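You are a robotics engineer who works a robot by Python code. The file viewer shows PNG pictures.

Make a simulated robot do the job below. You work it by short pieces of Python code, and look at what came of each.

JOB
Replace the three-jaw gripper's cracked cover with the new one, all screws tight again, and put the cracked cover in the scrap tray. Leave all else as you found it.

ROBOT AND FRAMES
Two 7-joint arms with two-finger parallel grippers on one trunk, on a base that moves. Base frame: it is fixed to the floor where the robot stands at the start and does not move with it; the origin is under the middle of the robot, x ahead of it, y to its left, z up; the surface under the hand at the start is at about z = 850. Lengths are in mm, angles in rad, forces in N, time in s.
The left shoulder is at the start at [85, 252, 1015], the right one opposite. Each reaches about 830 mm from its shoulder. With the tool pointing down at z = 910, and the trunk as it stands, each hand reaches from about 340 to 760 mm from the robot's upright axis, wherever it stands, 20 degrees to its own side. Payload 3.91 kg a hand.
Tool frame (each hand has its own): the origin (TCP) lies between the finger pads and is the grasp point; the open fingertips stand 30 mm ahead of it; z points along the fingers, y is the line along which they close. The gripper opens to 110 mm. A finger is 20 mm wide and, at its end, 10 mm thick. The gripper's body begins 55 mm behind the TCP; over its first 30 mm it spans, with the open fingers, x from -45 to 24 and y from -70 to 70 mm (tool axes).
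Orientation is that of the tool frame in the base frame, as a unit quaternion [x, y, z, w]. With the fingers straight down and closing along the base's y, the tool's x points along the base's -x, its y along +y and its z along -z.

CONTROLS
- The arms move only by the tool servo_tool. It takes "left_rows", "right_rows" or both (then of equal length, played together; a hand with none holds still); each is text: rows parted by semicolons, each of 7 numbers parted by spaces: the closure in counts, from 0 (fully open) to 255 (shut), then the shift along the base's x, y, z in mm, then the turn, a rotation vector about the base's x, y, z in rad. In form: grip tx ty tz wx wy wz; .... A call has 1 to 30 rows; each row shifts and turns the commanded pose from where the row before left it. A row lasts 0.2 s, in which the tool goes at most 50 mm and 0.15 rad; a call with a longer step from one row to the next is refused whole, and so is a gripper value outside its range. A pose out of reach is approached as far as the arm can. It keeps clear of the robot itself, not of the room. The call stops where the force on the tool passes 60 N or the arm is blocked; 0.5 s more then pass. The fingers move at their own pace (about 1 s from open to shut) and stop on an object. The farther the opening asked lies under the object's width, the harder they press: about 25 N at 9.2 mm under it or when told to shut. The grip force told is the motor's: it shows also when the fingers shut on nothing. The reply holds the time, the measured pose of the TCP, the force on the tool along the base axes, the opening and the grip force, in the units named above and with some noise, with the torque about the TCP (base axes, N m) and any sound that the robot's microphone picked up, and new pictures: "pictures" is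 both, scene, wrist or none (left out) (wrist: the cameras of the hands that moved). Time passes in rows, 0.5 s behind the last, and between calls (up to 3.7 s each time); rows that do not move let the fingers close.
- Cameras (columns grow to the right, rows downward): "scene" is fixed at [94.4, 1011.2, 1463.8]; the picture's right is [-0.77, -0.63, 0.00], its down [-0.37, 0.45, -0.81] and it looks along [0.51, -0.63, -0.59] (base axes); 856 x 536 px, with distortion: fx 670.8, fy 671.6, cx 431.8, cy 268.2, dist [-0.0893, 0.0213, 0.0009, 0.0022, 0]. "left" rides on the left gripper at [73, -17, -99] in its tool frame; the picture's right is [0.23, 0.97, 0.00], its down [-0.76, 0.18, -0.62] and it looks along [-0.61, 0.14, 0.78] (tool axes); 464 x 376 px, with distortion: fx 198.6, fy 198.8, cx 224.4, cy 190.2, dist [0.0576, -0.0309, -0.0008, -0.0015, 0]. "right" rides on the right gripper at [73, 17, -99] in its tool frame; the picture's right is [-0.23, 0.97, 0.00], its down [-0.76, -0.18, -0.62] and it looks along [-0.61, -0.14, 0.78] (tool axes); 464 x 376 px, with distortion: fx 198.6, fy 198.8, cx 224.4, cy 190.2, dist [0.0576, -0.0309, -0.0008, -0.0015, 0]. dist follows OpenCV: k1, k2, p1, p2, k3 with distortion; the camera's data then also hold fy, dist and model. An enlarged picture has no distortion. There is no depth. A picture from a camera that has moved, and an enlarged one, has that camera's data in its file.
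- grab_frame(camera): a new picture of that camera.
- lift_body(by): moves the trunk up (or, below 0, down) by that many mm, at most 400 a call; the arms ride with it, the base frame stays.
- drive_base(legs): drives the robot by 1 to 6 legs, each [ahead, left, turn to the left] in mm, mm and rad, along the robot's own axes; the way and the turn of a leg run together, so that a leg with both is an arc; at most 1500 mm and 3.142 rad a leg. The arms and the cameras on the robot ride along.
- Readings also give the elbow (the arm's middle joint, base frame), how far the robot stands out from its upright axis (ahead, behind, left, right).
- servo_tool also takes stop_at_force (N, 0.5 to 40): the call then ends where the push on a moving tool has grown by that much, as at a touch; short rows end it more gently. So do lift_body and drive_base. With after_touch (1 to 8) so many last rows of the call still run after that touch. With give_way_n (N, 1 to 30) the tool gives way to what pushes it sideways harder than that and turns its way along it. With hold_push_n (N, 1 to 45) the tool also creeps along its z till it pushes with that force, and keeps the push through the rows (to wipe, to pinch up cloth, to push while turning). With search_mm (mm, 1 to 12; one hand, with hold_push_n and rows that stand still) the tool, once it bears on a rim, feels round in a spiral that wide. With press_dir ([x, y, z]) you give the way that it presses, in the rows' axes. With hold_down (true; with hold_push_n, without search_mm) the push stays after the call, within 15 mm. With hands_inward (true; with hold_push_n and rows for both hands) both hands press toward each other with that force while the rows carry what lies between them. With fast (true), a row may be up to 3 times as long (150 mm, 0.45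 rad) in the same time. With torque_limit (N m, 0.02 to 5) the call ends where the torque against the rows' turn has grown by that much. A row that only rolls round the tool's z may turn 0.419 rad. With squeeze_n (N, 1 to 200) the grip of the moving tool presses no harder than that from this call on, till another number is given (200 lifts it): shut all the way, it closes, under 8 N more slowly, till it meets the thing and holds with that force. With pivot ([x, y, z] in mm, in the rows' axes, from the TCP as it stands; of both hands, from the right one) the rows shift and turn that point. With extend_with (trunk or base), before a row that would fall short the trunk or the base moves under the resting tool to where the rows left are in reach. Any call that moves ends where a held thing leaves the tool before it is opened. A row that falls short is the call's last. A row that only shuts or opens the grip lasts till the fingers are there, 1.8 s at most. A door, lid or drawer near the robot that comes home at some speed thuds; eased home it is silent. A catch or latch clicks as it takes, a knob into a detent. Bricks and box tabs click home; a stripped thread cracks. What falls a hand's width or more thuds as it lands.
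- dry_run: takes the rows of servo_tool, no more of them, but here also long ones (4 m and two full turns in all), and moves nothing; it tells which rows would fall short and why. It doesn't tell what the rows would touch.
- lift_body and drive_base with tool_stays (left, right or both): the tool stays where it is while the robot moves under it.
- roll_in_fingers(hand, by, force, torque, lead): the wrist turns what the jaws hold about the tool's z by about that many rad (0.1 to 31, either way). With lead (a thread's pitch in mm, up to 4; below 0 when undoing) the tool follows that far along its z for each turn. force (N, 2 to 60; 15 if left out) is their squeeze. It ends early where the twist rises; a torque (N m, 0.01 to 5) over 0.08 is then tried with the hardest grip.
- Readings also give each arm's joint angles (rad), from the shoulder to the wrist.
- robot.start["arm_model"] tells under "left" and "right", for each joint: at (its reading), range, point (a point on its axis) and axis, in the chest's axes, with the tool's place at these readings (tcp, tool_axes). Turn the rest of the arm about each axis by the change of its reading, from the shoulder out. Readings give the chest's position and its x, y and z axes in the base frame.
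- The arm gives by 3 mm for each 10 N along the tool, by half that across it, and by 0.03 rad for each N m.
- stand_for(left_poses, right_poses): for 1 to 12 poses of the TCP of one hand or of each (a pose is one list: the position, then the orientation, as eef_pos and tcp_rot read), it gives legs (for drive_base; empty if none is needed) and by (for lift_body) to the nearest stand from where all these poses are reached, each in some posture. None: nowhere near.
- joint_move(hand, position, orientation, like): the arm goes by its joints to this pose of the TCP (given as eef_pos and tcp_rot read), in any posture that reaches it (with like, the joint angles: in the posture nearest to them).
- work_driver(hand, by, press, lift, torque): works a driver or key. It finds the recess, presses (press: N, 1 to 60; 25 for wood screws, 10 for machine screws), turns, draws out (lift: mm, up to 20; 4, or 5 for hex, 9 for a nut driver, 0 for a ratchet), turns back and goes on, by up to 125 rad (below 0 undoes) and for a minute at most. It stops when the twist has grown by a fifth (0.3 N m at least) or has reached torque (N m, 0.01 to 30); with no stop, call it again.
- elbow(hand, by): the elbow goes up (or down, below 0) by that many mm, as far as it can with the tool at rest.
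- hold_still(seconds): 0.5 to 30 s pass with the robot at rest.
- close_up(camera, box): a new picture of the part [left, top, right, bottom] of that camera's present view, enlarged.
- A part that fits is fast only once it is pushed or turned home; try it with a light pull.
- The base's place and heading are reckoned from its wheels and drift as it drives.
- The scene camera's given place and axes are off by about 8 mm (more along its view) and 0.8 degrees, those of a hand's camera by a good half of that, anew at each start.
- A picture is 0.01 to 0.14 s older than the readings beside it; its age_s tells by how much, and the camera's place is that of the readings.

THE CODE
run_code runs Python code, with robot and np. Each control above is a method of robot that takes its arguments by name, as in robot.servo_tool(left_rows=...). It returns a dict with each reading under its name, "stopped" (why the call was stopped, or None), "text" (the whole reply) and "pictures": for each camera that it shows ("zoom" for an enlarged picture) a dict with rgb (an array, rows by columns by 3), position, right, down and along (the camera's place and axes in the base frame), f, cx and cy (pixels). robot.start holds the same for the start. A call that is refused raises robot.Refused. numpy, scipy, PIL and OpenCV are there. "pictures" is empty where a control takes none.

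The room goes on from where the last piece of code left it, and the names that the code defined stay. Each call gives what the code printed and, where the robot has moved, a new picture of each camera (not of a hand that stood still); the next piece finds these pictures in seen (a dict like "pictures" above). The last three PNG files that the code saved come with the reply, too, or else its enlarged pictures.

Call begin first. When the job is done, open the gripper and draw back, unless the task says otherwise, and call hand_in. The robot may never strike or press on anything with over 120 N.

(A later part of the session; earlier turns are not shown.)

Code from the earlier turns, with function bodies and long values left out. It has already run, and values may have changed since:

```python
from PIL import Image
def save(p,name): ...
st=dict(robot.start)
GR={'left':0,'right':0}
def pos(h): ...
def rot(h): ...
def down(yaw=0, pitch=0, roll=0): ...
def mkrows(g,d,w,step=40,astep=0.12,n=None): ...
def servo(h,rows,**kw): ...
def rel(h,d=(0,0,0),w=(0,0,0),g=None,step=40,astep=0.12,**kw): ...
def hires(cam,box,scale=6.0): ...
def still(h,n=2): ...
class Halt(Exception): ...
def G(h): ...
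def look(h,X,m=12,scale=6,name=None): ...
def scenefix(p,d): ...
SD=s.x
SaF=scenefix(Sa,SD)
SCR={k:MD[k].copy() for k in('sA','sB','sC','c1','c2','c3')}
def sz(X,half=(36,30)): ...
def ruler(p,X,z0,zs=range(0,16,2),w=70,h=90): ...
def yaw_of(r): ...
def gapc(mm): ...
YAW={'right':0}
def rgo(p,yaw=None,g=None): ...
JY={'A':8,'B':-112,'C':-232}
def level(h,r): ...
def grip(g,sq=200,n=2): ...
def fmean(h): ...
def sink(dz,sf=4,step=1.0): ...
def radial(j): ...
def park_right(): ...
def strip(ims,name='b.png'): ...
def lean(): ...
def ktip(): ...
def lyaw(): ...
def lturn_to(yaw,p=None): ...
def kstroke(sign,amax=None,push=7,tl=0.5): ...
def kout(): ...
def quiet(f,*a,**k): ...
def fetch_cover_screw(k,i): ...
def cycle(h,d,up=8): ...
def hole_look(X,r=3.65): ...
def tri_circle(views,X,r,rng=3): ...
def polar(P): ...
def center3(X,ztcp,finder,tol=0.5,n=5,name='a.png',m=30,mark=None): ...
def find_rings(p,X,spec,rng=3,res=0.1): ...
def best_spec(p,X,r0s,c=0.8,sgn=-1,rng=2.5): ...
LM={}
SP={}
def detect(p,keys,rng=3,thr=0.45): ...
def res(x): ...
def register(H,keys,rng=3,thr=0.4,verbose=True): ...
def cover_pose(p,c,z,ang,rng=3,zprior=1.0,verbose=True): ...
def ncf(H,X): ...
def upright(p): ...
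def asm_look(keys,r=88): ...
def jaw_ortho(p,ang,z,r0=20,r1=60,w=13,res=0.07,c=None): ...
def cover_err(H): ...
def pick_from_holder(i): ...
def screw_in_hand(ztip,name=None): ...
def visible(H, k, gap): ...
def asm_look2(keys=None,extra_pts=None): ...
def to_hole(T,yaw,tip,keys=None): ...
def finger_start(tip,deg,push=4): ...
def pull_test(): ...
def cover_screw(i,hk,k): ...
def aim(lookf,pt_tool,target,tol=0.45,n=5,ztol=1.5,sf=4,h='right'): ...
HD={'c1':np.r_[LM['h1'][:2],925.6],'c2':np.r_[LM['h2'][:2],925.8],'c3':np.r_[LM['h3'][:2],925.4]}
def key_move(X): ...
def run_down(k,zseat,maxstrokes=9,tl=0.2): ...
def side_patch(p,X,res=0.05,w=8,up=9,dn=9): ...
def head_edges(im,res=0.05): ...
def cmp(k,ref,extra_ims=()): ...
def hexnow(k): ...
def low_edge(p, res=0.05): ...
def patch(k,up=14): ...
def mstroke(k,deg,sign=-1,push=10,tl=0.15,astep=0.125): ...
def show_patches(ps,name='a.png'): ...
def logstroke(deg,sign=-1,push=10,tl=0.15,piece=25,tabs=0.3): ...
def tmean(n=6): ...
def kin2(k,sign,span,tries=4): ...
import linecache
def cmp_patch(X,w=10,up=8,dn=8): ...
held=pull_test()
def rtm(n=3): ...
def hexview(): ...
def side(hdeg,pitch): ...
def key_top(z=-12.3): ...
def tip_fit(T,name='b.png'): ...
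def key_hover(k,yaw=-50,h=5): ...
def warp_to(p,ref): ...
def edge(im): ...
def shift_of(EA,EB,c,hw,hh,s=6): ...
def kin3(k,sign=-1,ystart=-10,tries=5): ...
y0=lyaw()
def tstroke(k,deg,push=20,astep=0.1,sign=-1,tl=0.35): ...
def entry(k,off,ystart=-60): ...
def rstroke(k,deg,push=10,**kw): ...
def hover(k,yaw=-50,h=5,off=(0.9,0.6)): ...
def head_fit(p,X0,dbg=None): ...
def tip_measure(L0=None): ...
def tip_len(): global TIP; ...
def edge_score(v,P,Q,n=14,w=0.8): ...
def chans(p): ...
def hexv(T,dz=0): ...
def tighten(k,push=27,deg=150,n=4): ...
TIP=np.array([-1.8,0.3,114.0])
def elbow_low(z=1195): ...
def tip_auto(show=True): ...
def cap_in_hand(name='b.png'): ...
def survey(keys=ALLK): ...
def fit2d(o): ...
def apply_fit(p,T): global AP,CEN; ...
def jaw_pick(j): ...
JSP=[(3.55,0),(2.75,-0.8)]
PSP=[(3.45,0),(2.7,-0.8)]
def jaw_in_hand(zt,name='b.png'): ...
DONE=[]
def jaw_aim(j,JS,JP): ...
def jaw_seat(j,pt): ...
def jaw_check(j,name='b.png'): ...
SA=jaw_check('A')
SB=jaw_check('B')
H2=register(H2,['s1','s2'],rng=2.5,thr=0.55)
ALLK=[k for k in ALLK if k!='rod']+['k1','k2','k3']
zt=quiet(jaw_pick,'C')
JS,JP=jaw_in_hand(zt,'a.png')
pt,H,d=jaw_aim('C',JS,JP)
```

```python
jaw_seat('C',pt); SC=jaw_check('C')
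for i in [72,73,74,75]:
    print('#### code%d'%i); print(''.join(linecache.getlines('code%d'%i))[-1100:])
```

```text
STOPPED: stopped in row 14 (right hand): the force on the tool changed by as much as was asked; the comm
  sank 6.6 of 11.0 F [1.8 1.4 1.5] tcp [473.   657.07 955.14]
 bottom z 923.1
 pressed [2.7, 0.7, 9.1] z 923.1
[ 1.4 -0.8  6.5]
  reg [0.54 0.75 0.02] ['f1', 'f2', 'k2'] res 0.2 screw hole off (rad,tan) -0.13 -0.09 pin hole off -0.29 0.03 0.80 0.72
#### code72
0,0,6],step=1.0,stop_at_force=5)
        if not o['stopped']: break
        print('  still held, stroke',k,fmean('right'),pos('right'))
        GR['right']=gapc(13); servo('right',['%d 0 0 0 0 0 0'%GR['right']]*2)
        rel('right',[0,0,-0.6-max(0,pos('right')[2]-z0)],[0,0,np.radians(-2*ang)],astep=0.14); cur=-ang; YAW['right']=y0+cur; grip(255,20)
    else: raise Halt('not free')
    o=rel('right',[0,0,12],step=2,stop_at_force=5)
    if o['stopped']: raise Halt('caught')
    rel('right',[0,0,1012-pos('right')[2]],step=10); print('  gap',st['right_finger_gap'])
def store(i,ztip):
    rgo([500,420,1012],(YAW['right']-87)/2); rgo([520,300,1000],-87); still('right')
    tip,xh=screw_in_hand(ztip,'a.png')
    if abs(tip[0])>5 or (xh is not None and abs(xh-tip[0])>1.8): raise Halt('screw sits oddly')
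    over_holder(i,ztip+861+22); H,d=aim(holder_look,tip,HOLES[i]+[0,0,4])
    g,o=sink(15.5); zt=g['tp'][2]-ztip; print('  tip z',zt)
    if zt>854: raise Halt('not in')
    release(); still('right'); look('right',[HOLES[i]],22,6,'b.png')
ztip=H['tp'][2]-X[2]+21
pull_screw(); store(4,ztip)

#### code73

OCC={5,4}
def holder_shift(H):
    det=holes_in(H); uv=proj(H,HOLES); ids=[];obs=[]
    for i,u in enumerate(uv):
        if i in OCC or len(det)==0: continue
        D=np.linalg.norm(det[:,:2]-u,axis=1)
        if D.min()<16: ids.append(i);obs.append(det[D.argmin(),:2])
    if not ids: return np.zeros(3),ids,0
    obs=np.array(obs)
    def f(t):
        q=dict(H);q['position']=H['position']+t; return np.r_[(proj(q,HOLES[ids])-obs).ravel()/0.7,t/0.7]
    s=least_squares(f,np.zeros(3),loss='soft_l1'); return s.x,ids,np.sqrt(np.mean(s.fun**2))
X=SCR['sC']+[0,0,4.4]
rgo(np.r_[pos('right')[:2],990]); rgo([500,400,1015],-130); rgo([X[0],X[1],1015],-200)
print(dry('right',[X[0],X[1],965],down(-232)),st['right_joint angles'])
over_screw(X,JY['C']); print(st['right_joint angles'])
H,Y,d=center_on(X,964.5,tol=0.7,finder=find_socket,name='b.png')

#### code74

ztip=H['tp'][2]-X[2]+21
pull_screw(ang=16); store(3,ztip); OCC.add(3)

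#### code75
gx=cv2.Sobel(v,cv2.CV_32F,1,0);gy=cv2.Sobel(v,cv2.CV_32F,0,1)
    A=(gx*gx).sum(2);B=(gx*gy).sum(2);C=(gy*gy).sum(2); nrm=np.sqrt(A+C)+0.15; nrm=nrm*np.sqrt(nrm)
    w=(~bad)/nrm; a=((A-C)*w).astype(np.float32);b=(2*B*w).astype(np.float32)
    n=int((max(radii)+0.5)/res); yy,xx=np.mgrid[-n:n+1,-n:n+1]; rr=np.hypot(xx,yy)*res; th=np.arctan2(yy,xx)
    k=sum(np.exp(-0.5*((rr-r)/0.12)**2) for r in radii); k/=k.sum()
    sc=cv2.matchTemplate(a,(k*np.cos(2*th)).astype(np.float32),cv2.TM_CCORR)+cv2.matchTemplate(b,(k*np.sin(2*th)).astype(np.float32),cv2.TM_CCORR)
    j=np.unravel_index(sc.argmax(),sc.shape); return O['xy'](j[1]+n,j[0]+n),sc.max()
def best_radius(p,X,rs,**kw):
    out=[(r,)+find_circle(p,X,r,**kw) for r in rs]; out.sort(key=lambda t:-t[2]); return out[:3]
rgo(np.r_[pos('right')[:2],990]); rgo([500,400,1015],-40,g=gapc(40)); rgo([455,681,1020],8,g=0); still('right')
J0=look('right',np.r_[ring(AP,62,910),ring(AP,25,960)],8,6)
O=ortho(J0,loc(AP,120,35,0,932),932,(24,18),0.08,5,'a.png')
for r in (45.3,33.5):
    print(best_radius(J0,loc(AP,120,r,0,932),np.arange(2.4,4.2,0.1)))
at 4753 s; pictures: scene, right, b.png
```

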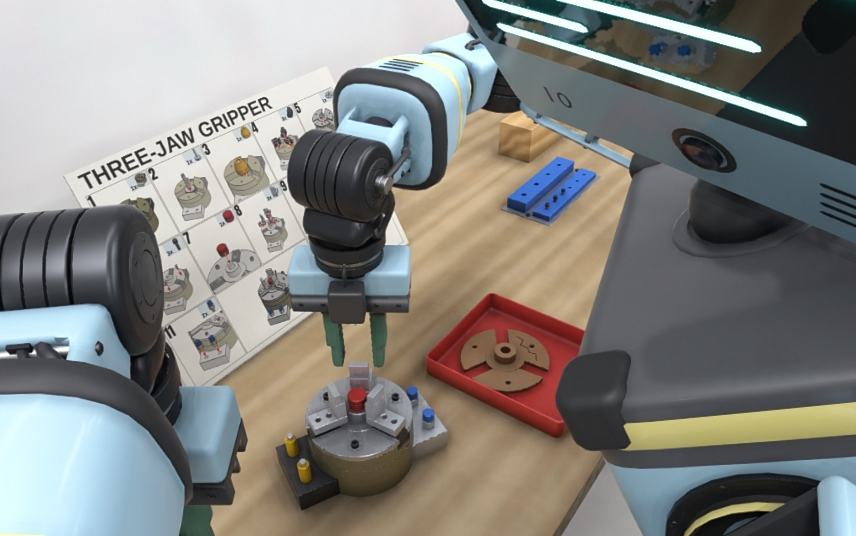

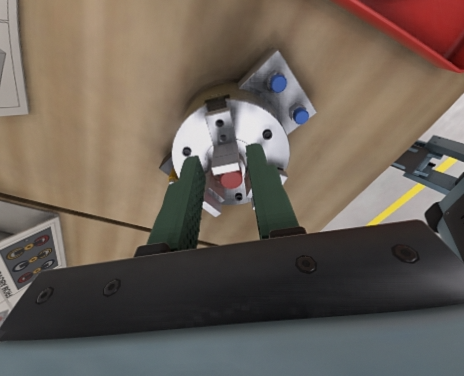

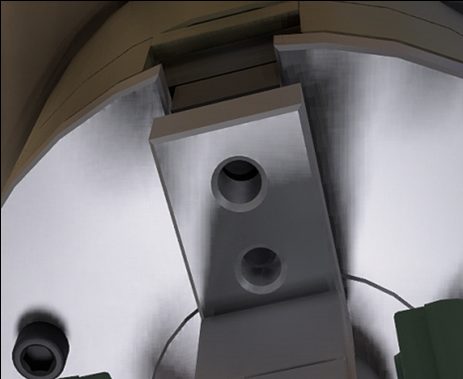

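```python
rgo(np.r_[pos('right')[:2],1020]); rgo([520,540,1020],-150); rgo([520,400,1012],-87,g=gapc(18))
NOW=scenefix(hires('scene',[290,352,432,441],6),SD); A=warp_to(SaF,NOW); EA,EB=edge(A),edge(NOW['rgb'])
FJ={'topC':((412,78),66,26),'topB':((262,225),45,50),'topA':((517,225),55,50),'cap':((408,250),55,40),'baseA':((640,470),50,30),'baseB':((165,470),45,30),'blue':((730,235),36,38),'c1':((631,266),30,32)}
for k,(c,hw,hh) in FJ.items(): print(k,shift_of(EA,EB,c,hw,hh,s=8))
Image.fromarray(np.vstack([A,NOW['rgb']])).save('a.png')
```

```text
topC (np.float64(2.75), np.float64(-0.5), 0.97)
topB (np.float64(0.0), np.float64(-3.5), 0.82)
topA (np.float64(-0.5), np.float64(0.0), 0.72)
cap (np.float64(-0.75), np.float64(-1.5), 0.9)
baseA (np.float64(-1.5), np.float64(1.5), 0.9)
baseB (np.float64(-0.5), np.float64(-4.0), 0.96)
blue (np.float64(0.25), np.float64(-1.25), 0.92)
c1 (np.float64(0.25), np.float64(-2.0), 0.88)
at 4759 s; pictures: scene, right, a.png
```

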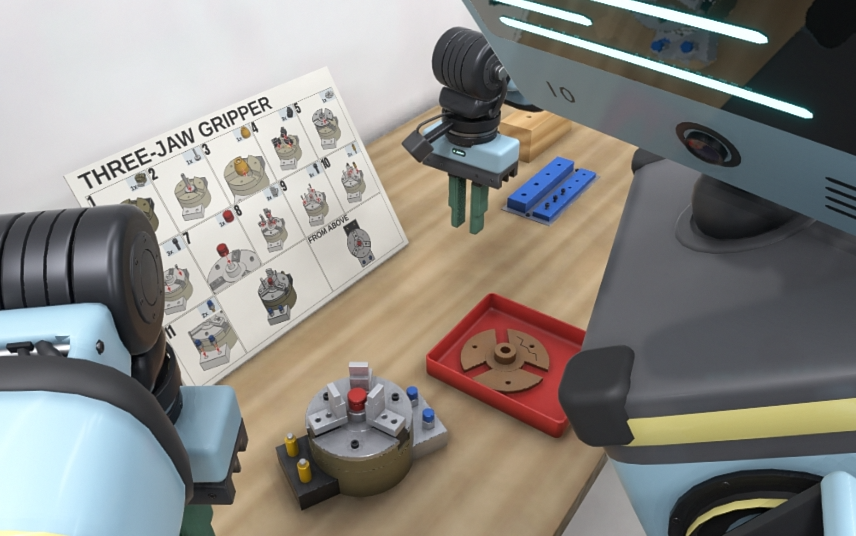

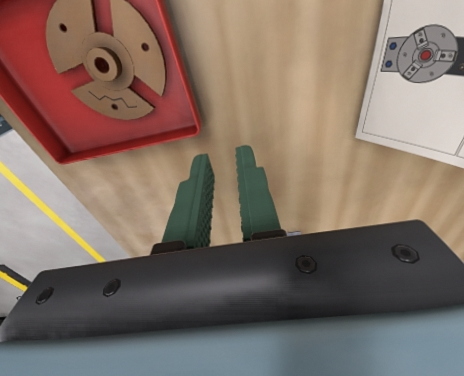

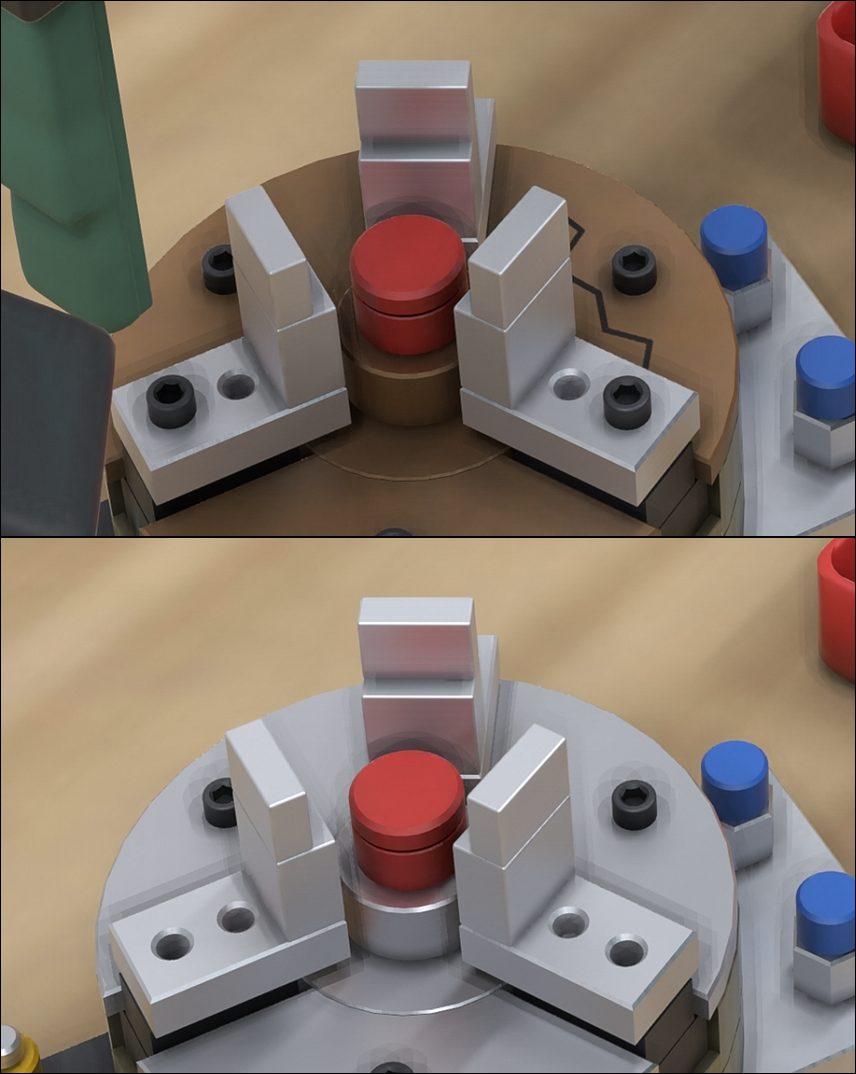

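```python
JH={'A':SA,'B':SB,'C':SC}; KJ=['f1','f2','s1','s2','k1','k2','k3']
def jaw_screw_in(j,i):
    zt=quiet(pick_from_holder,i); tip,xh=screw_in_hand(zt,'a.png')
    if xh is not None and abs(xh-tip[0]-0.55)>1.5: raise Halt('tilted')
    T=np.r_[0.7*JH[j][:2]+0.3*LM['m'+j][:2],932.1]; yaw=JY[j]-0.5
    rgo([500,420,1028],(YAW['right']+yaw)/2); rgo([T[0],T[1],1028],yaw)
    w,g=level('right',down(yaw)); rel('right',np.r_[T[:2]+radial(j)[:2]*1.5,1020]-g['tp'],w,step=10); still('right')
    w,g=level('right',down(yaw)); rel('right',T+radial(j)*1.0+[0,0,20]-down(yaw).apply(tip)-g['tp'],w,step=8,stop_at_force=5); still('right')
    H,d=aim(asm_look2(KJ,T),tip,T+[0,0,4],tol=0.3,n=6)
    if np.hypot(*d[:2])>0.7: raise Halt('aim')
    g,o=sink(19,sf=4,step=1.0); z=g['tp'][2]-tip[2]; print('tip z',z); return tip,z
tip,z=jaw_screw_in('B',4); save(sz(LM['mB']+[0,0,15]),'b.png')
```

```text
in hand: tip x -1.57 y 0.38, head x -0.7497487437185928
  reg [-0.08  0.2  -0.33] ['s1', 's2', 'k3'] res 0.6  off [ -0.52  -0.36 -15.25]
  reg [-0.39  0.15 -0.58] ['s1', 's2', 'k3'] res 0.5  off [ 0.24 -0.14 -0.09]
STOPPED: stopped in row 19 (right hand): the force on the tool changed by as much as was asked; the comm
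  sank 16.4 of 19.0 F [ 0.  -1.  -0.3] tcp [473.12 723.05 965.95]
tip z 920.3291020146125
at 4797 s; pictures: scene, right, c.png, a.png, b.png
```

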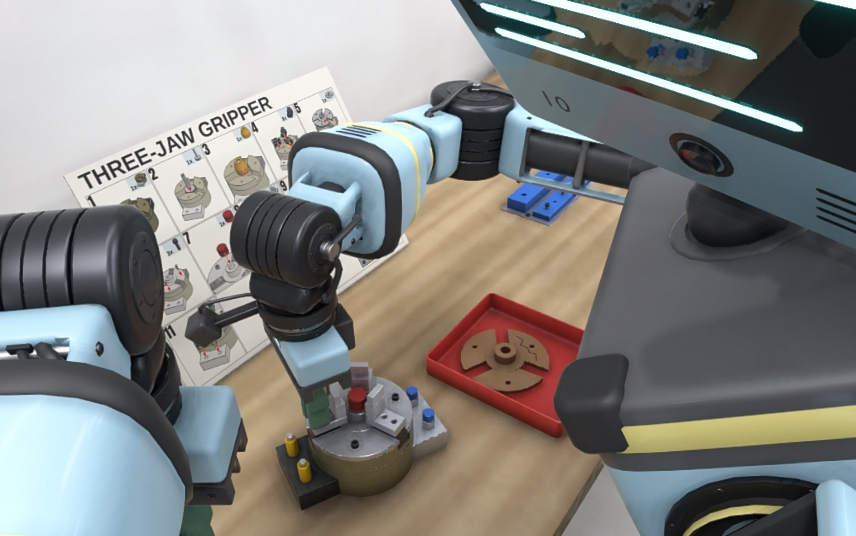

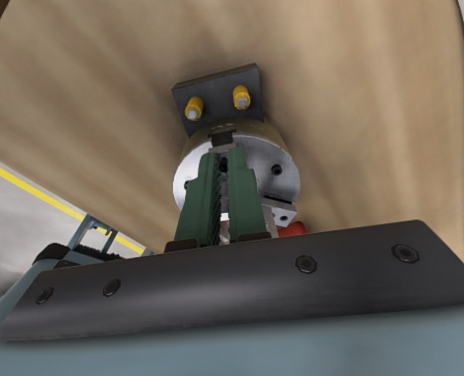

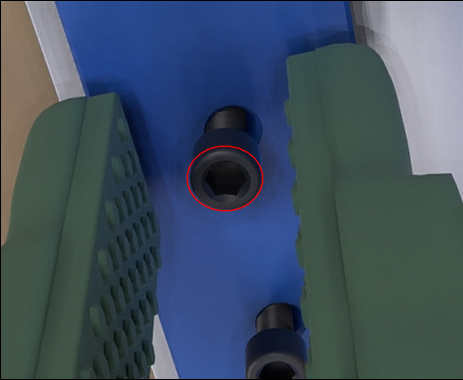

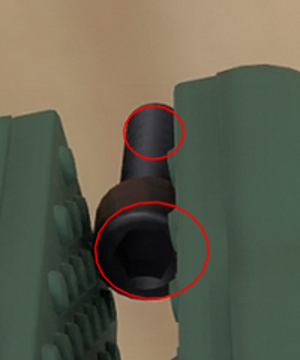

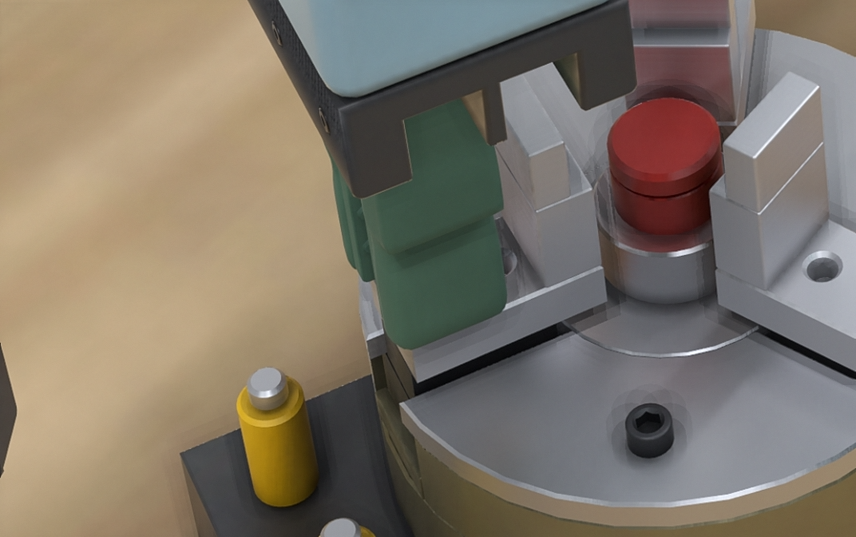

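```python
def short_start(tip,n=5,ang=19,yaw0=None):
    y0=YAW['right'] if yaw0 is None else yaw0; piv=lambda: rot('right').apply(tip*[1,1,0.6]).tolist()
    def turn(to,**kw):
        cur=yaw_of(rot('right')); cur+=360*round((y0-cur)/360); o=servo('right',mkrows(GR['right'],[0,0,0],[0,0,np.radians(y0+to-cur)],astep=0.11),pivot=piv(),**kw); YAW['right']=y0+to; return o
    for k in range(n):
        if k or yaw0 is not None:
            rel('right',[0,0,0.8]); GR['right']=gapc(13); still('right'); o=turn(ang,stop_at_force=4); grip(255,20)
            if o['stopped']: raise Halt('touch')
        else: turn(ang,torque_limit=0.25)
        o=turn(-ang,hold_push_n=4,torque_limit=0.25); print('  stroke',k,'tcp z %.1f'%pos('right')[2],st['right_wrist_force'],st['right_ft_torque'],st['right_finger_gap'])
        if o['stopped']: break
    return y0
y0=short_start(tip); held=pull_test(); print(held)
if held:
    GR['right']=gapc(13); still('right'); rel('right',[0,0,0],[0,0,np.radians(19)]); YAW['right']=y0; rel('right',[0,0,12],step=3); rel('right',[0,0,35],step=10); still('right')
    strip([ruler(sz(SCR['sB']),SCR['sB'],937)],'a.png')
```

```text
stroke 0 tcp z 966.0 [-0.1, -0.5, 4.5] [-0.04, 0.01, 0.0] 6.9
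  stroke 1 tcp z 964.4 [-0.4, -0.8, 5.5] [-0.03, 0.02, 0.04] 7.6
  stroke 2 tcp z 962.9 [0.3, -0.7, 5.1] [-0.04, -0.04, 0.01] 7.1
STOPPED: stopped in row 7 (right hand): the force on the tool changed by as much as was asked; the comma
Traceback (most recent call last):
  File "code212", line 13, in <module>
    y0=short_start(tip); held=pull_test(); print(held)
  File "code212", line 8, in short_start
    if o['stopped']: raise Halt('touch')
                     ^^^^^^^^^^^^^^^^^^^
Halt: touch
at 4816 s; pictures: scene, right
```

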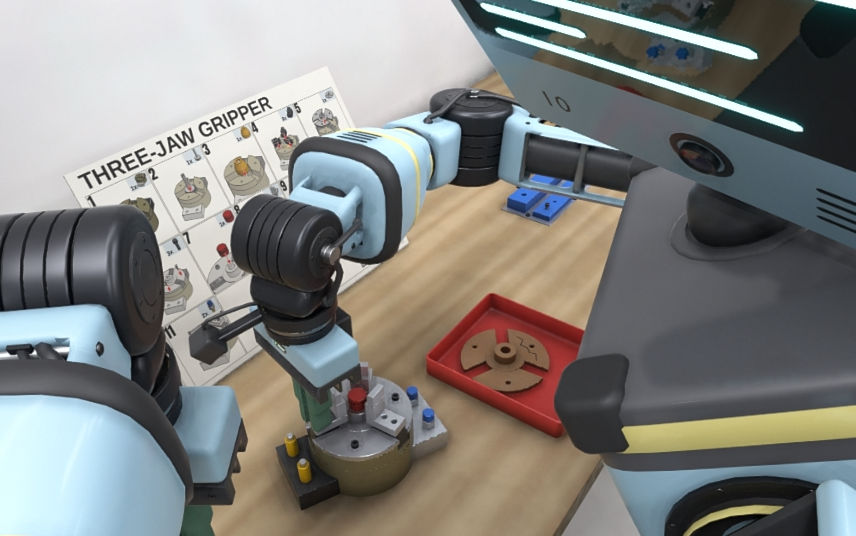

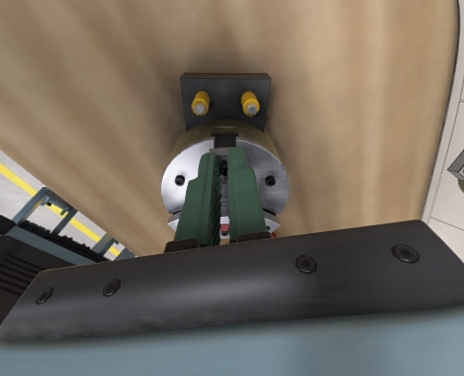

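```python
y0=JY['B']-0.5
def short_start(tip,n,y0,zs,ang=18,first=False):
    piv=lambda: rot('right').apply(tip*[1,1,0.6]).tolist()
    def turn(to,**kw):
        cur=yaw_of(rot('right')); cur+=360*round((y0-cur)/360); o=servo('right',mkrows(GR['right'],[0,0,0],[0,0,np.radians(y0+to-cur)],astep=0.11),pivot=piv(),**kw); YAW['right']=y0+to; return o
    for k in range(n):
        if k or not first:
            GR['right']=gapc(13); still('right'); rel('right',[0,0,zs-G('right')['tp'][2]],step=2); o=turn(ang,stop_at_force=4)
            if o['stopped']: raise Halt('touch')
            grip(255,20)
        else: turn(ang,torque_limit=0.25)
        o=turn(-ang,hold_push_n=4,torque_limit=0.25); print('  stroke',k,'tcp z %.1f'%pos('right')[2],st['right_wrist_force'],st['right_ft_torque'],st['right_finger_gap'])
        if o['stopped']: break
def finish_start(j,y0):
    GR['right']=gapc(13); still('right'); rel('right',[0,0,2.5]); cur=yaw_of(rot('right')); cur+=360*round((y0-cur)/360); rel('right',[0,0,0],[0,0,np.radians(y0-cur)]); YAW['right']=y0; rel('right',[0,0,12],step=3); rel('right',[0,0,35],step=10); still('right')
print(fmean('right')); held=pull_test(); print('held',held)
if held:
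    short_start(tip,2,y0,965.5); print(pull_test()); finish_start('B',y0); strip([ruler(sz(SCR['sB']),SCR['sB'],937)],'a.png')
```

```text
[ 0.  -0.6  2.9]
STOPPED: stopped in row 5 (right hand): the force on the tool changed by as much as was asked; the comma
  pull: rose 0.1 [-0.4 -0.6 -0.9]
held True
  stroke 0 tcp z 965.3 [0.2, -1.0, 4.5] [0.01, -0.03, 0.01] 6.9
  stroke 1 tcp z 962.6 [-0.2, 0.4, 3.1] [-0.03, -0.03, 0.0] 7.4
STOPPED: stopped in row 7 (right hand): the force on the tool changed by as much as was asked; the comma
  pull: rose 0.2 [-0.5 -0.2  1. ]
True
at 4836 s; pictures: scene, right, a.png
```

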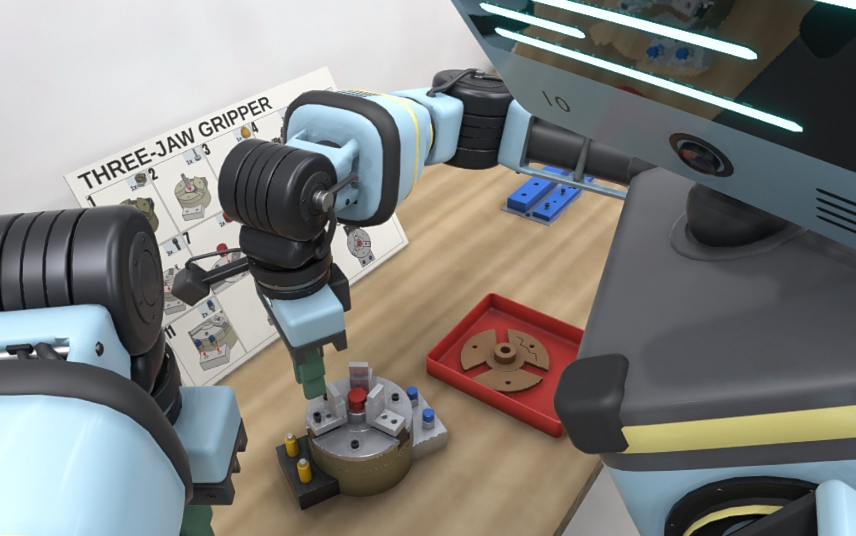

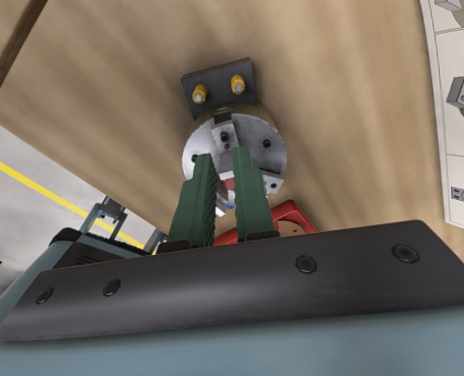

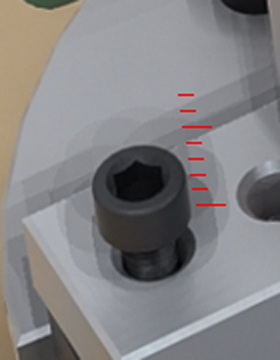

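```python
def jaw_screw(j,i):
    rgo(np.r_[pos('right')[:2],1028]); rgo([520,520,1020],(YAW['right']-87)/2)
    tip,z=jaw_screw_in(j,i)
    if z>921.3: raise Halt('not at the thread')
    y0=JY[j]-0.5; zs=G('right')['tp'][2]; short_start(tip,4,y0,min(zs,966)+0.3,first=True); held=pull_test(); print('held',held)
    if not held: raise Halt('not threaded')
    finish_start(j,y0); strip([ruler(sz(SCR['s'+j]),SCR['s'+j],937)],'b.png')
jaw_screw('A',5)
```

```text
in hand: tip x -0.96 y -0.42, head x -0.3979899497487436
  reg [0.42 0.35 0.37] ['f1', 'f2', 's1', 'k2'] res 0.9  off [  0.18  -1.68 -15.46]
  reg [-0.27  0.08 -0.24] ['f1', 'f2', 's1', 'k2'] res 1.0  off [0.95 0.48 0.94]
  reg [ 0.39 -0.33  0.63] ['f1', 'f2', 's1', 'k2'] res 1.0  off [-0.25  0.48  1.07]
  reg [ 0.65  0.23 -0.07] ['f1', 'f2', 's1', 'k2'] res 0.9  off [ 0.1  -0.47  0.53]
  reg [ 0.34  0.14 -0.5 ] ['f1', 'f2', 's1', 'k2'] res 0.8  off [-0.82 -0.04  0.1 ]
  reg [0.39 0.   0.14] ['f1', 'f2', 's1', 'k2'] res 1.0  off [ 0.19 -0.3  -0.03]
STOPPED: stopped in row 17 (right hand): the force on the tool changed by as much as was asked; the comm
  sank 16.3 of 19.0 F [-0.2 -0.3  0.8] tcp [410.51 675.77 963.8 ]
tip z 919.7040076120496
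  stroke 0 tcp z 963.9 [0.8, -0.6, 5.8] [-0.06, -0.04, 0.02] 6.9
STOPPED: stopped in row 4 (right hand): the force on the tool changed by as much as was asked; the comma
Traceback (most recent call last):
  File "code214", line 8, in <module>
    jaw_screw('A',5)
    ~~~~~~~~~^^^^^^^
  File "code214", line 5, in jaw_screw
    y0=JY[j]-0.5; zs=G('right')['tp'][2]; short_start(tip,4,y0,min(zs,966)+0.3,first=True); held=pull_test(); print('held',held)
                                          ~~~~~~~~~~~^^^^^^^^^^^^^^^^^^^^^^^^^^^^^^^^^^^^^
  File "code213", line 9, in short_start
    if o['stopped']: raise Halt('touch')
                     ^^^^^^^^^^^^^^^^^^^
Halt: touch
at 4892 s; pictures: scene, right, c.png, a.png
```

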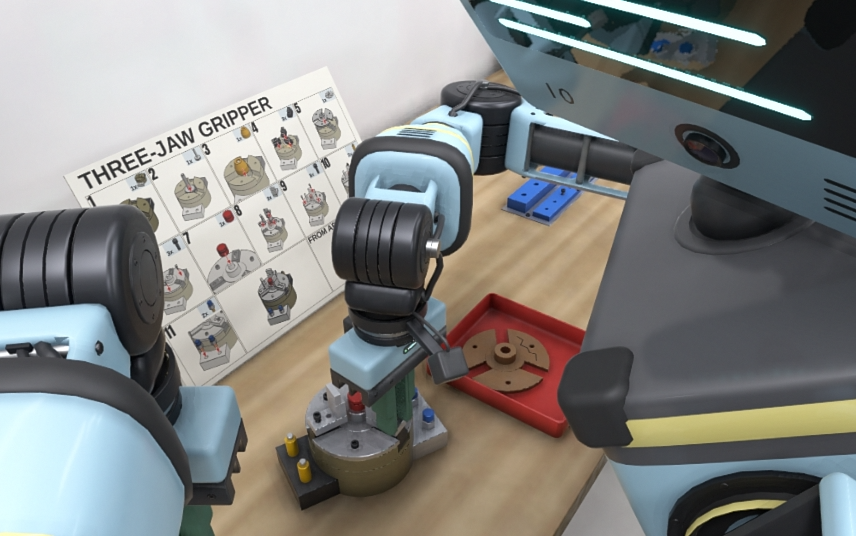

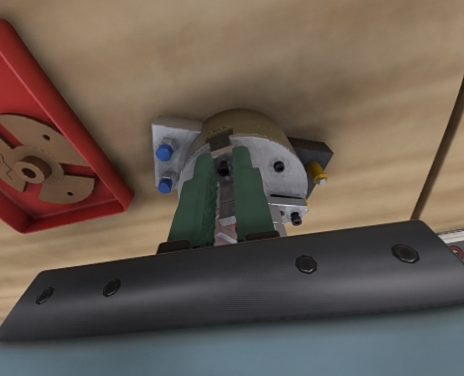

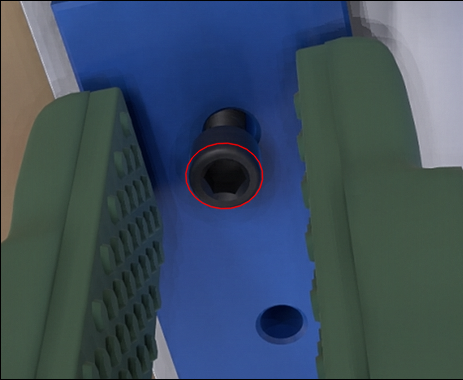

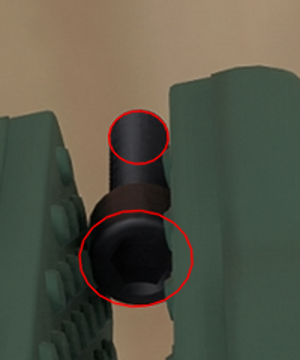

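```python
print(fmean('right'),G('right')['tp'])
tip=np.array([-0.9,-0.4,45.5]); y0=JY['A']-0.5
rel('right',[0,0,2.5],step=1.5); short_start(tip,4,y0,966.3); held=pull_test(); print('held',held)
if held: finish_start('A',y0); strip([ruler(sz(SCR['sA']),SCR['sA'],937)],'b.png')
```

```text
[-0.5 -0.1  0.8] [409.18 675.94 963.32]
  stroke 0 tcp z 966.9 [1.3, -1.1, 4.7] [-0.04, -0.04, 0.0] 7.4
  stroke 1 tcp z 963.5 [-0.4, -2.8, 4.9] [-0.04, 0.0, 0.01] 7.5
  stroke 2 tcp z 964.3 [1.1, -2.2, 5.1] [0.01, 0.0, -0.01] 7.4
  stroke 3 tcp z 963.9 [1.9, -1.9, 2.8] [-0.03, -0.02, 0.03] 7.2
STOPPED: stopped in row 7 (right hand): the force on the tool changed by as much as was asked; the comma
  pull: rose 0.0 [0.4 0.3 0.6]
held True
at 4922 s; pictures: scene, right, b.png
```

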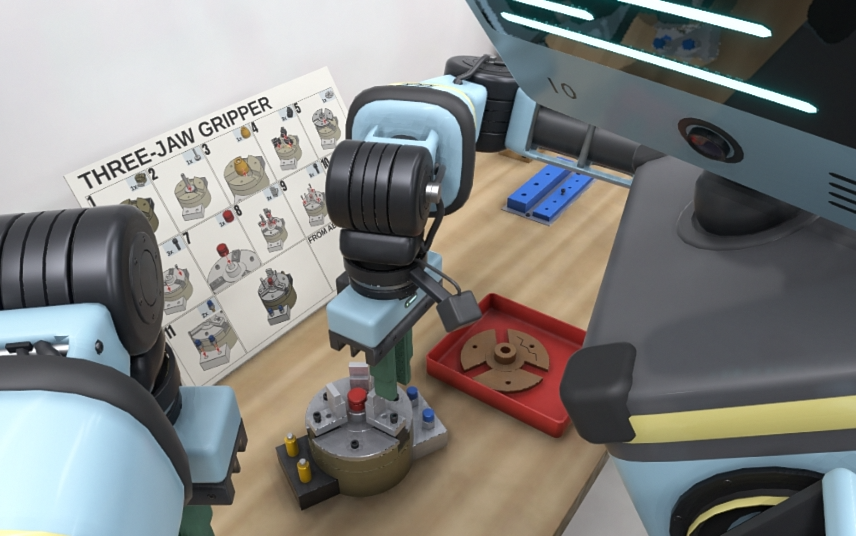

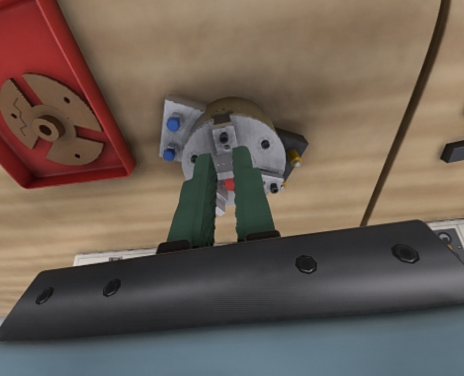

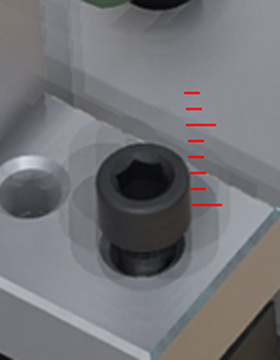

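```python
rgo(np.r_[pos('right')[:2],1028]); rgo([520,520,1020],-40)
tip,z=jaw_screw_in('C',3)
if z>921.3: raise Halt('not at the thread')
y0=-230; short_start(tip,5,y0,966.3,ang=16,first=True); held=pull_test(); print('held',held)
if held: finish_start('C',y0); look('right',[LM['mC']+[0,0,15]],25,6,'b.png')
```

```text
in hand: tip x -0.81 y -0.14, head x -0.11658291457286385
  reg [ 0.4   0.26 -0.5 ] ['f1', 'f2', 'k1'] res 0.9  off [ -1.21   0.84 -16.27]
  reg [ 1.35  0.32 -0.81] ['f1', 'f2', 's2', 'k1'] res 0.8  off [0.45 0.29 0.24]
  reg [ 0.12  0.13 -0.15] ['f1', 'f2', 's2', 'k1'] res 0.7  off [ 0.76 -0.54  0.76]
  reg [0.08 0.37 0.51] ['f1', 'f2', 's2', 'k1'] res 1.1  off [0.54 0.3  0.6 ]
  reg [-0.87  0.04  0.18] ['f1', 'f2', 'k1'] res 0.4  off [-0.52 -0.34  0.11]
  reg [-0.92  0.03  0.08] ['f1', 'f2', 's2', 'k1'] res 0.7  off [-0.37 -0.83  0.67]
Traceback (most recent call last):
  File "code216", line 2, in <module>
    tip,z=jaw_screw_in('C',3)
          ~~~~~~~~~~~~^^^^^^^
  File "code211", line 10, in jaw_screw_in
    if np.hypot(*d[:2])>0.7: raise Halt('aim')
                             ^^^^^^^^^^^^^^^^^
Halt: aim
at 4970 s; pictures: scene, right, c.png, a.png
```

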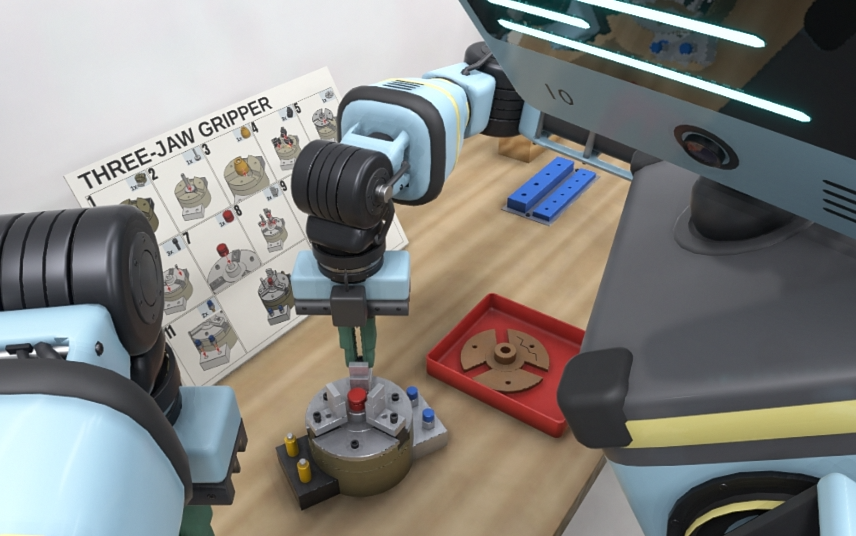

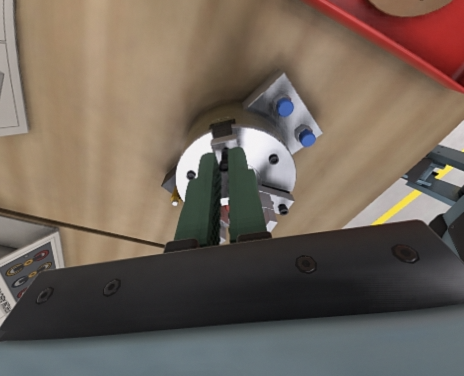

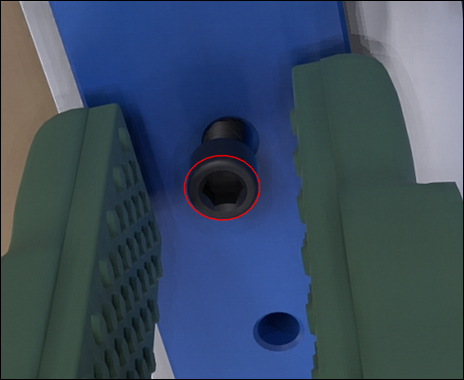

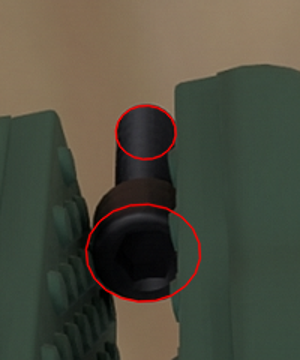

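```python
T=np.r_[0.7*JH['C'][:2]+0.3*LM['mC'][:2],932.1]
H=asm_look2(KJ,T)(); tip=np.array([-0.81,-0.14,H['tp'][2]+0.67-936.1]); print(tip)
H,d=aim(asm_look2(KJ,T),tip,T+[0,0,4],tol=0.4,n=8)
if np.hypot(*d[:2])>0.7: raise Halt('aim')
g,o=sink(19,sf=4,step=1.0); z=g['tp'][2]-tip[2]; print('tip z',z)
if z>921.3: raise Halt('not at the thread')
y0=-230; short_start(tip,5,y0,966.5,ang=16,first=True); held=pull_test(); print('held',held)
if held: finish_start('C',y0); look('right',[LM['mC']+[0,0,15]],25,6,'b.png')
```

```text
reg [-0.92  0.03  0.08] ['f1', 'f2', 's2', 'k1'] res 0.7[-0.81 -0.14 44.47]
  reg [-0.92  0.03  0.08] ['f1', 'f2', 's2', 'k1'] res 0.7  off [-0.37 -0.83  0.67]
  reg [ 0.83 -0.48 -0.54] ['f1', 'f2', 's2', 'k1'] res 0.6  off [-0.16  0.26  0.03]
STOPPED: stopped in row 18 (right hand): the force on the tool changed by as much as was asked; the comm
  sank 15.4 of 19.0 F [ 0.  -0.2  0.3] tcp [483.16 644.26 965.64]
tip z 921.1653776180959
  stroke 0 tcp z 964.5 [-0.7, -0.6, 3.8] [-0.03, -0.05, 0.02] 7.0
  stroke 1 tcp z 963.3 [2.0, 1.8, 2.5] [0.0, -0.07, 0.01] 7.4
  stroke 2 tcp z 967.8 [0.4, -0.7, 2.6] [-0.03, 0.02, 0.01] 7.2
  stroke 3 tcp z 966.2 [0.8, 0.0, 4.0] [0.04, -0.03, 0.01] 7.4
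  stroke 4 tcp z 963.1 [2.5, 1.5, 2.7] [-0.01, 0.01, 0.0] 7.2
STOPPED: stopped in row 6 (right hand): the force on the tool changed by as much as was asked; the comma
  pull: rose 0.1 [0.2 0.6 0.4]
held True
at 5008 s; pictures: scene, right, b.png
```

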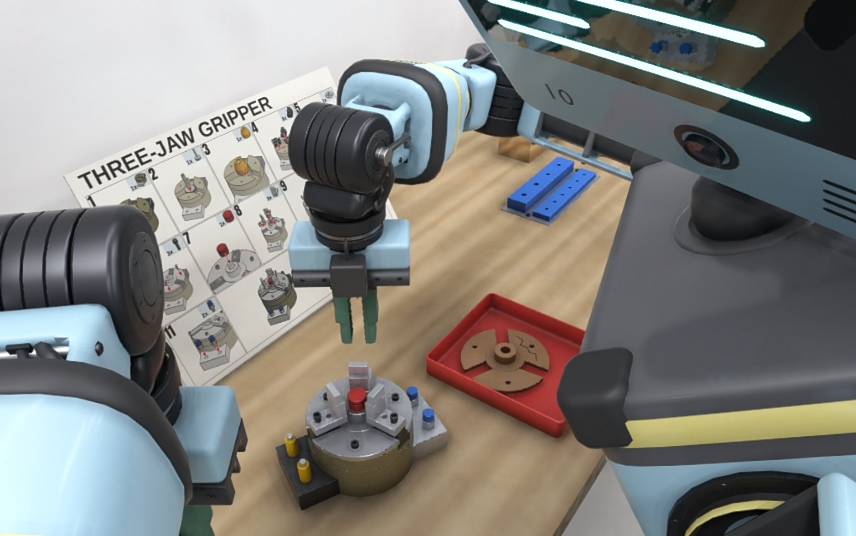

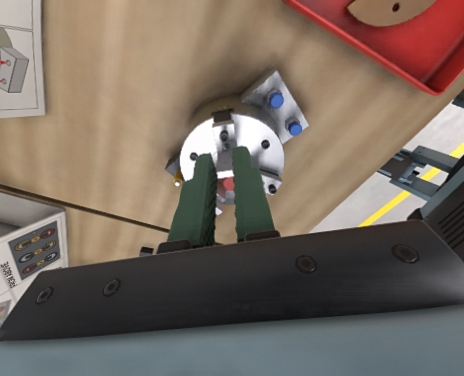

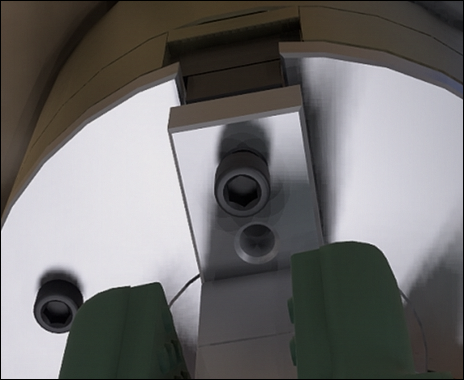

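```python
rgo(np.r_[pos('right')[:2],1028]); rgo([520,520,1020],-150); park_right()
for j in 'ABC': HD['s'+j]=np.r_[LM['m'+j][:2],940.6]
key_move([500,740,0]); tip_auto()
key_move(HD['sB']); print(kin3('sB',ystart=-30)); 
for i in range(5):
    rel('left',[0,0,0.9]); F=fmean('left')
    if F[2]<0.7: break
print('free at depth %.1f'%(HD['sB'][2]-ktip()[2]),F); y0=lyaw()
servo('left',mkrows(255,[0,0,0],[0,0,-np.radians(35)],astep=0.1),pivot=rot('left').apply(TIP).tolist()); print(fmean('left'),'depth %.1f'%(HD['sB'][2]-ktip()[2])); y1=lyaw(); kout(); print(y0%60,y1%60,hexnow('sB'))
```

```text
TIP [ -1.43   0.25 113.4 ] scores 114 125 5.0
(21.1, np.float64(3.4), 0)
free at depth 2.8 [ 0.1 -0.2 -1.4]
[ 0.1 -0.8 -0.9] depth 2.3
17.801490615121914 42.912704478908154 (np.float32(18.508709), np.float32(0.49869838))
at 5043 s; pictures: scene, right, left, b.png
```

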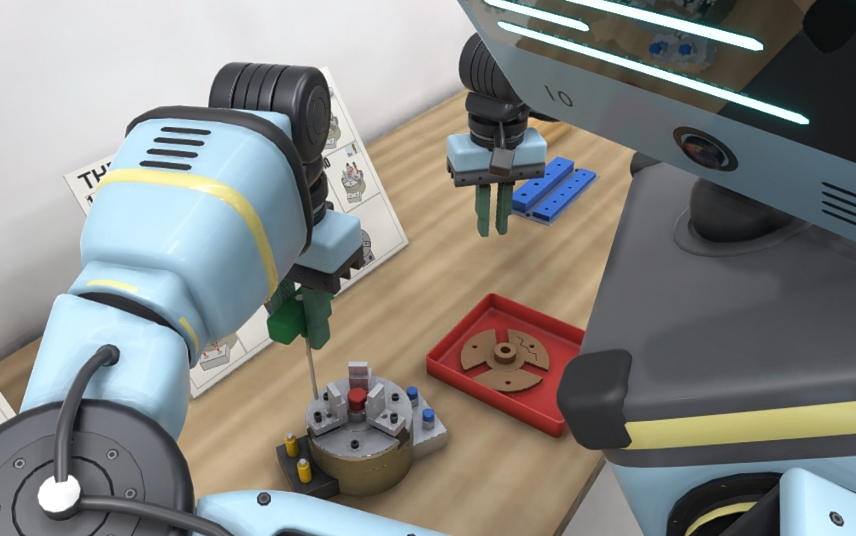

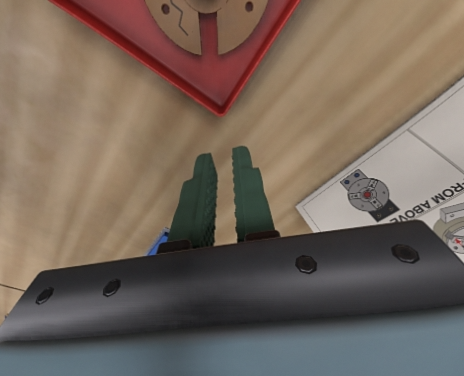

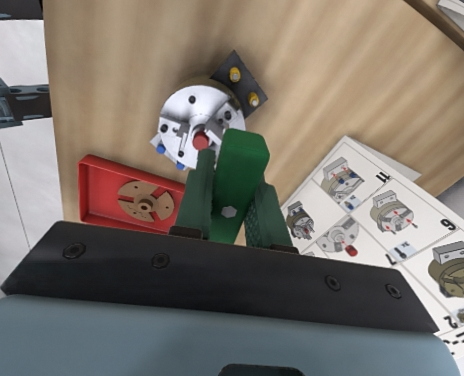

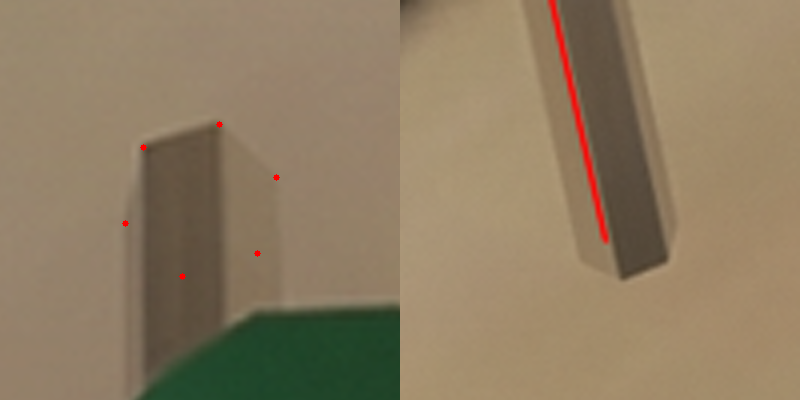

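```python
def run_in(k,zseat=937.0,n=9,deg=250):
    for s in range(n):
        if st['left_elbow'][2]>1250: lturn_to(lyaw(),np.r_[ktip()[:2],HD[k][2]+22]); elbow_low(1205)
        ha,dp,t=quiet(kin3,k,sign=-1,ystart=45); y0=lyaw()
        a,stp=quiet(kstroke,-1,amax=np.radians(deg),push=10,tl=0.25); y1=lyaw(); T=st['left_ft_torque'][2]; rel('left',[0,0,12],step=3)
        HD[k][2]=max(zseat,HD[k][2]-a/2/np.pi*0.8); h1=hexnow(k); slip=((h1[0]-ha)-(y1-y0)+30)%60-30
        print(k,s,'tries',t,'depth',dp,'turned %.0f slip %.0f'%(y1-y0,slip),'z est %.1f'%HD[k][2],'Tz',T,stp or '')
        if stp or (HD[k][2]<zseat+0.6 and abs(slip)>9): break
PB=[side_patch(SaF,SCR['sB']-[0,0,2],up=14,dn=12)]
run_in('sB',n=8); lturn_to(-100,HD['sB']+[0,0,35]); PB.append(patch('sB')); show_patches(PB)
```

```text
sB 0 tries 0 depth 2.8 turned -233 slip 1 z est 940.1 Tz -0.03 
sB 1 tries 0 depth 3.8 turned -242 slip -0 z est 939.5 Tz 0.01 
sB 2 tries 0 depth 3.6 turned -240 slip 1 z est 939.0 Tz -0.03 
sB 3 tries 0 depth 3.9 turned -240 slip 1 z est 938.5 Tz 0.05 
sB 4 tries 0 depth 2.7 turned -240 slip 1 z est 937.9 Tz 0.02 
sB 5 tries 0 depth 3.0 turned -240 slip 2 z est 937.4 Tz 0.03 
sB 6 tries 0 depth 2.9 turned -241 slip -15 z est 937.0 Tz 0.05
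at 5233 s; pictures: scene, left, a.png
```

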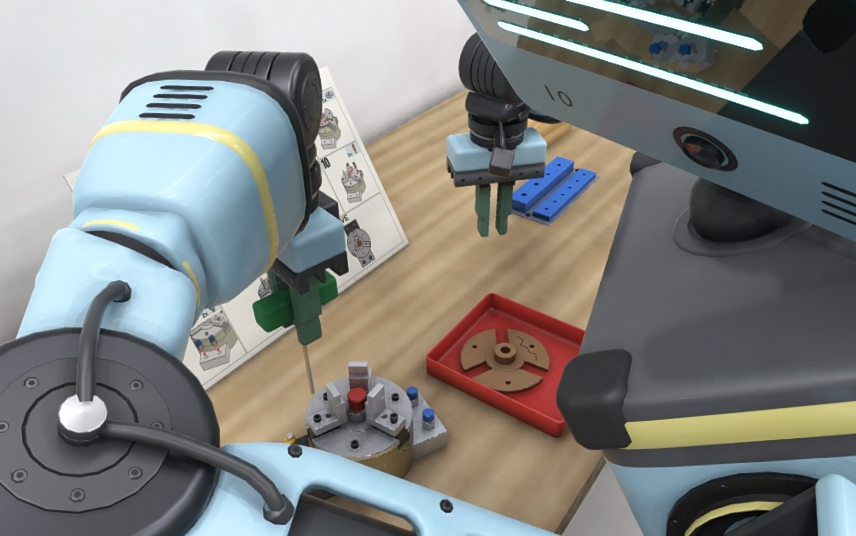

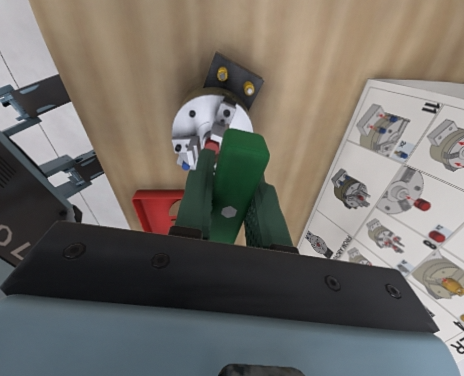

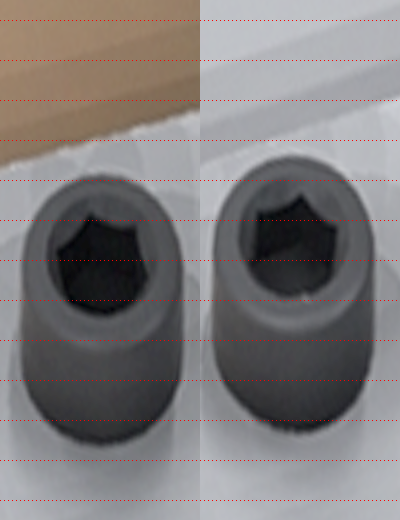

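```python
HD['sB'][2]=937.2
print(tighten('sB',n=4))
X0=np.r_[HD['sB'][:2],937.1]; print('ref',head_fit(SaF,X0),'now',head_fit(sz(X0),X0)); PB.append(patch('sB')); show_patches(PB)
```

```text
sB key -149 hex 13.5 -> 3.1 advance 10.4 Tz [0.06, 0.1] tries 0
TIP [ -1.07  -0.03 112.  ] scores 119 132 3.0
 rim -0.1 [ 0.73  0.06 -6.76]
 rim -0.9 [-0.46  0.05 -5.65]
 aim [ 1.17 -0.11 -6.23]
sB key -150 hex 3.2 -> 49.2 advance 14.0 Tz [0.1, 0.12] tries 3
TIP [ -2.02   0.17 114.2 ] scores 120 46 5.0
sB key -150 hex 49.1 -> 49.5 advance -0.4 Tz [0.12, 0.1] tries 0
TIP [ -3.    -0.07 113.2 ] scores 117 134 0.5
True
ref (4.08, array([471.54, 723.44]), np.float64(37.2)) now (3.9, array([471.94, 720.02]), np.float64(-1.1))
at 5359 s; pictures: scene, left, b.png, a.png
```

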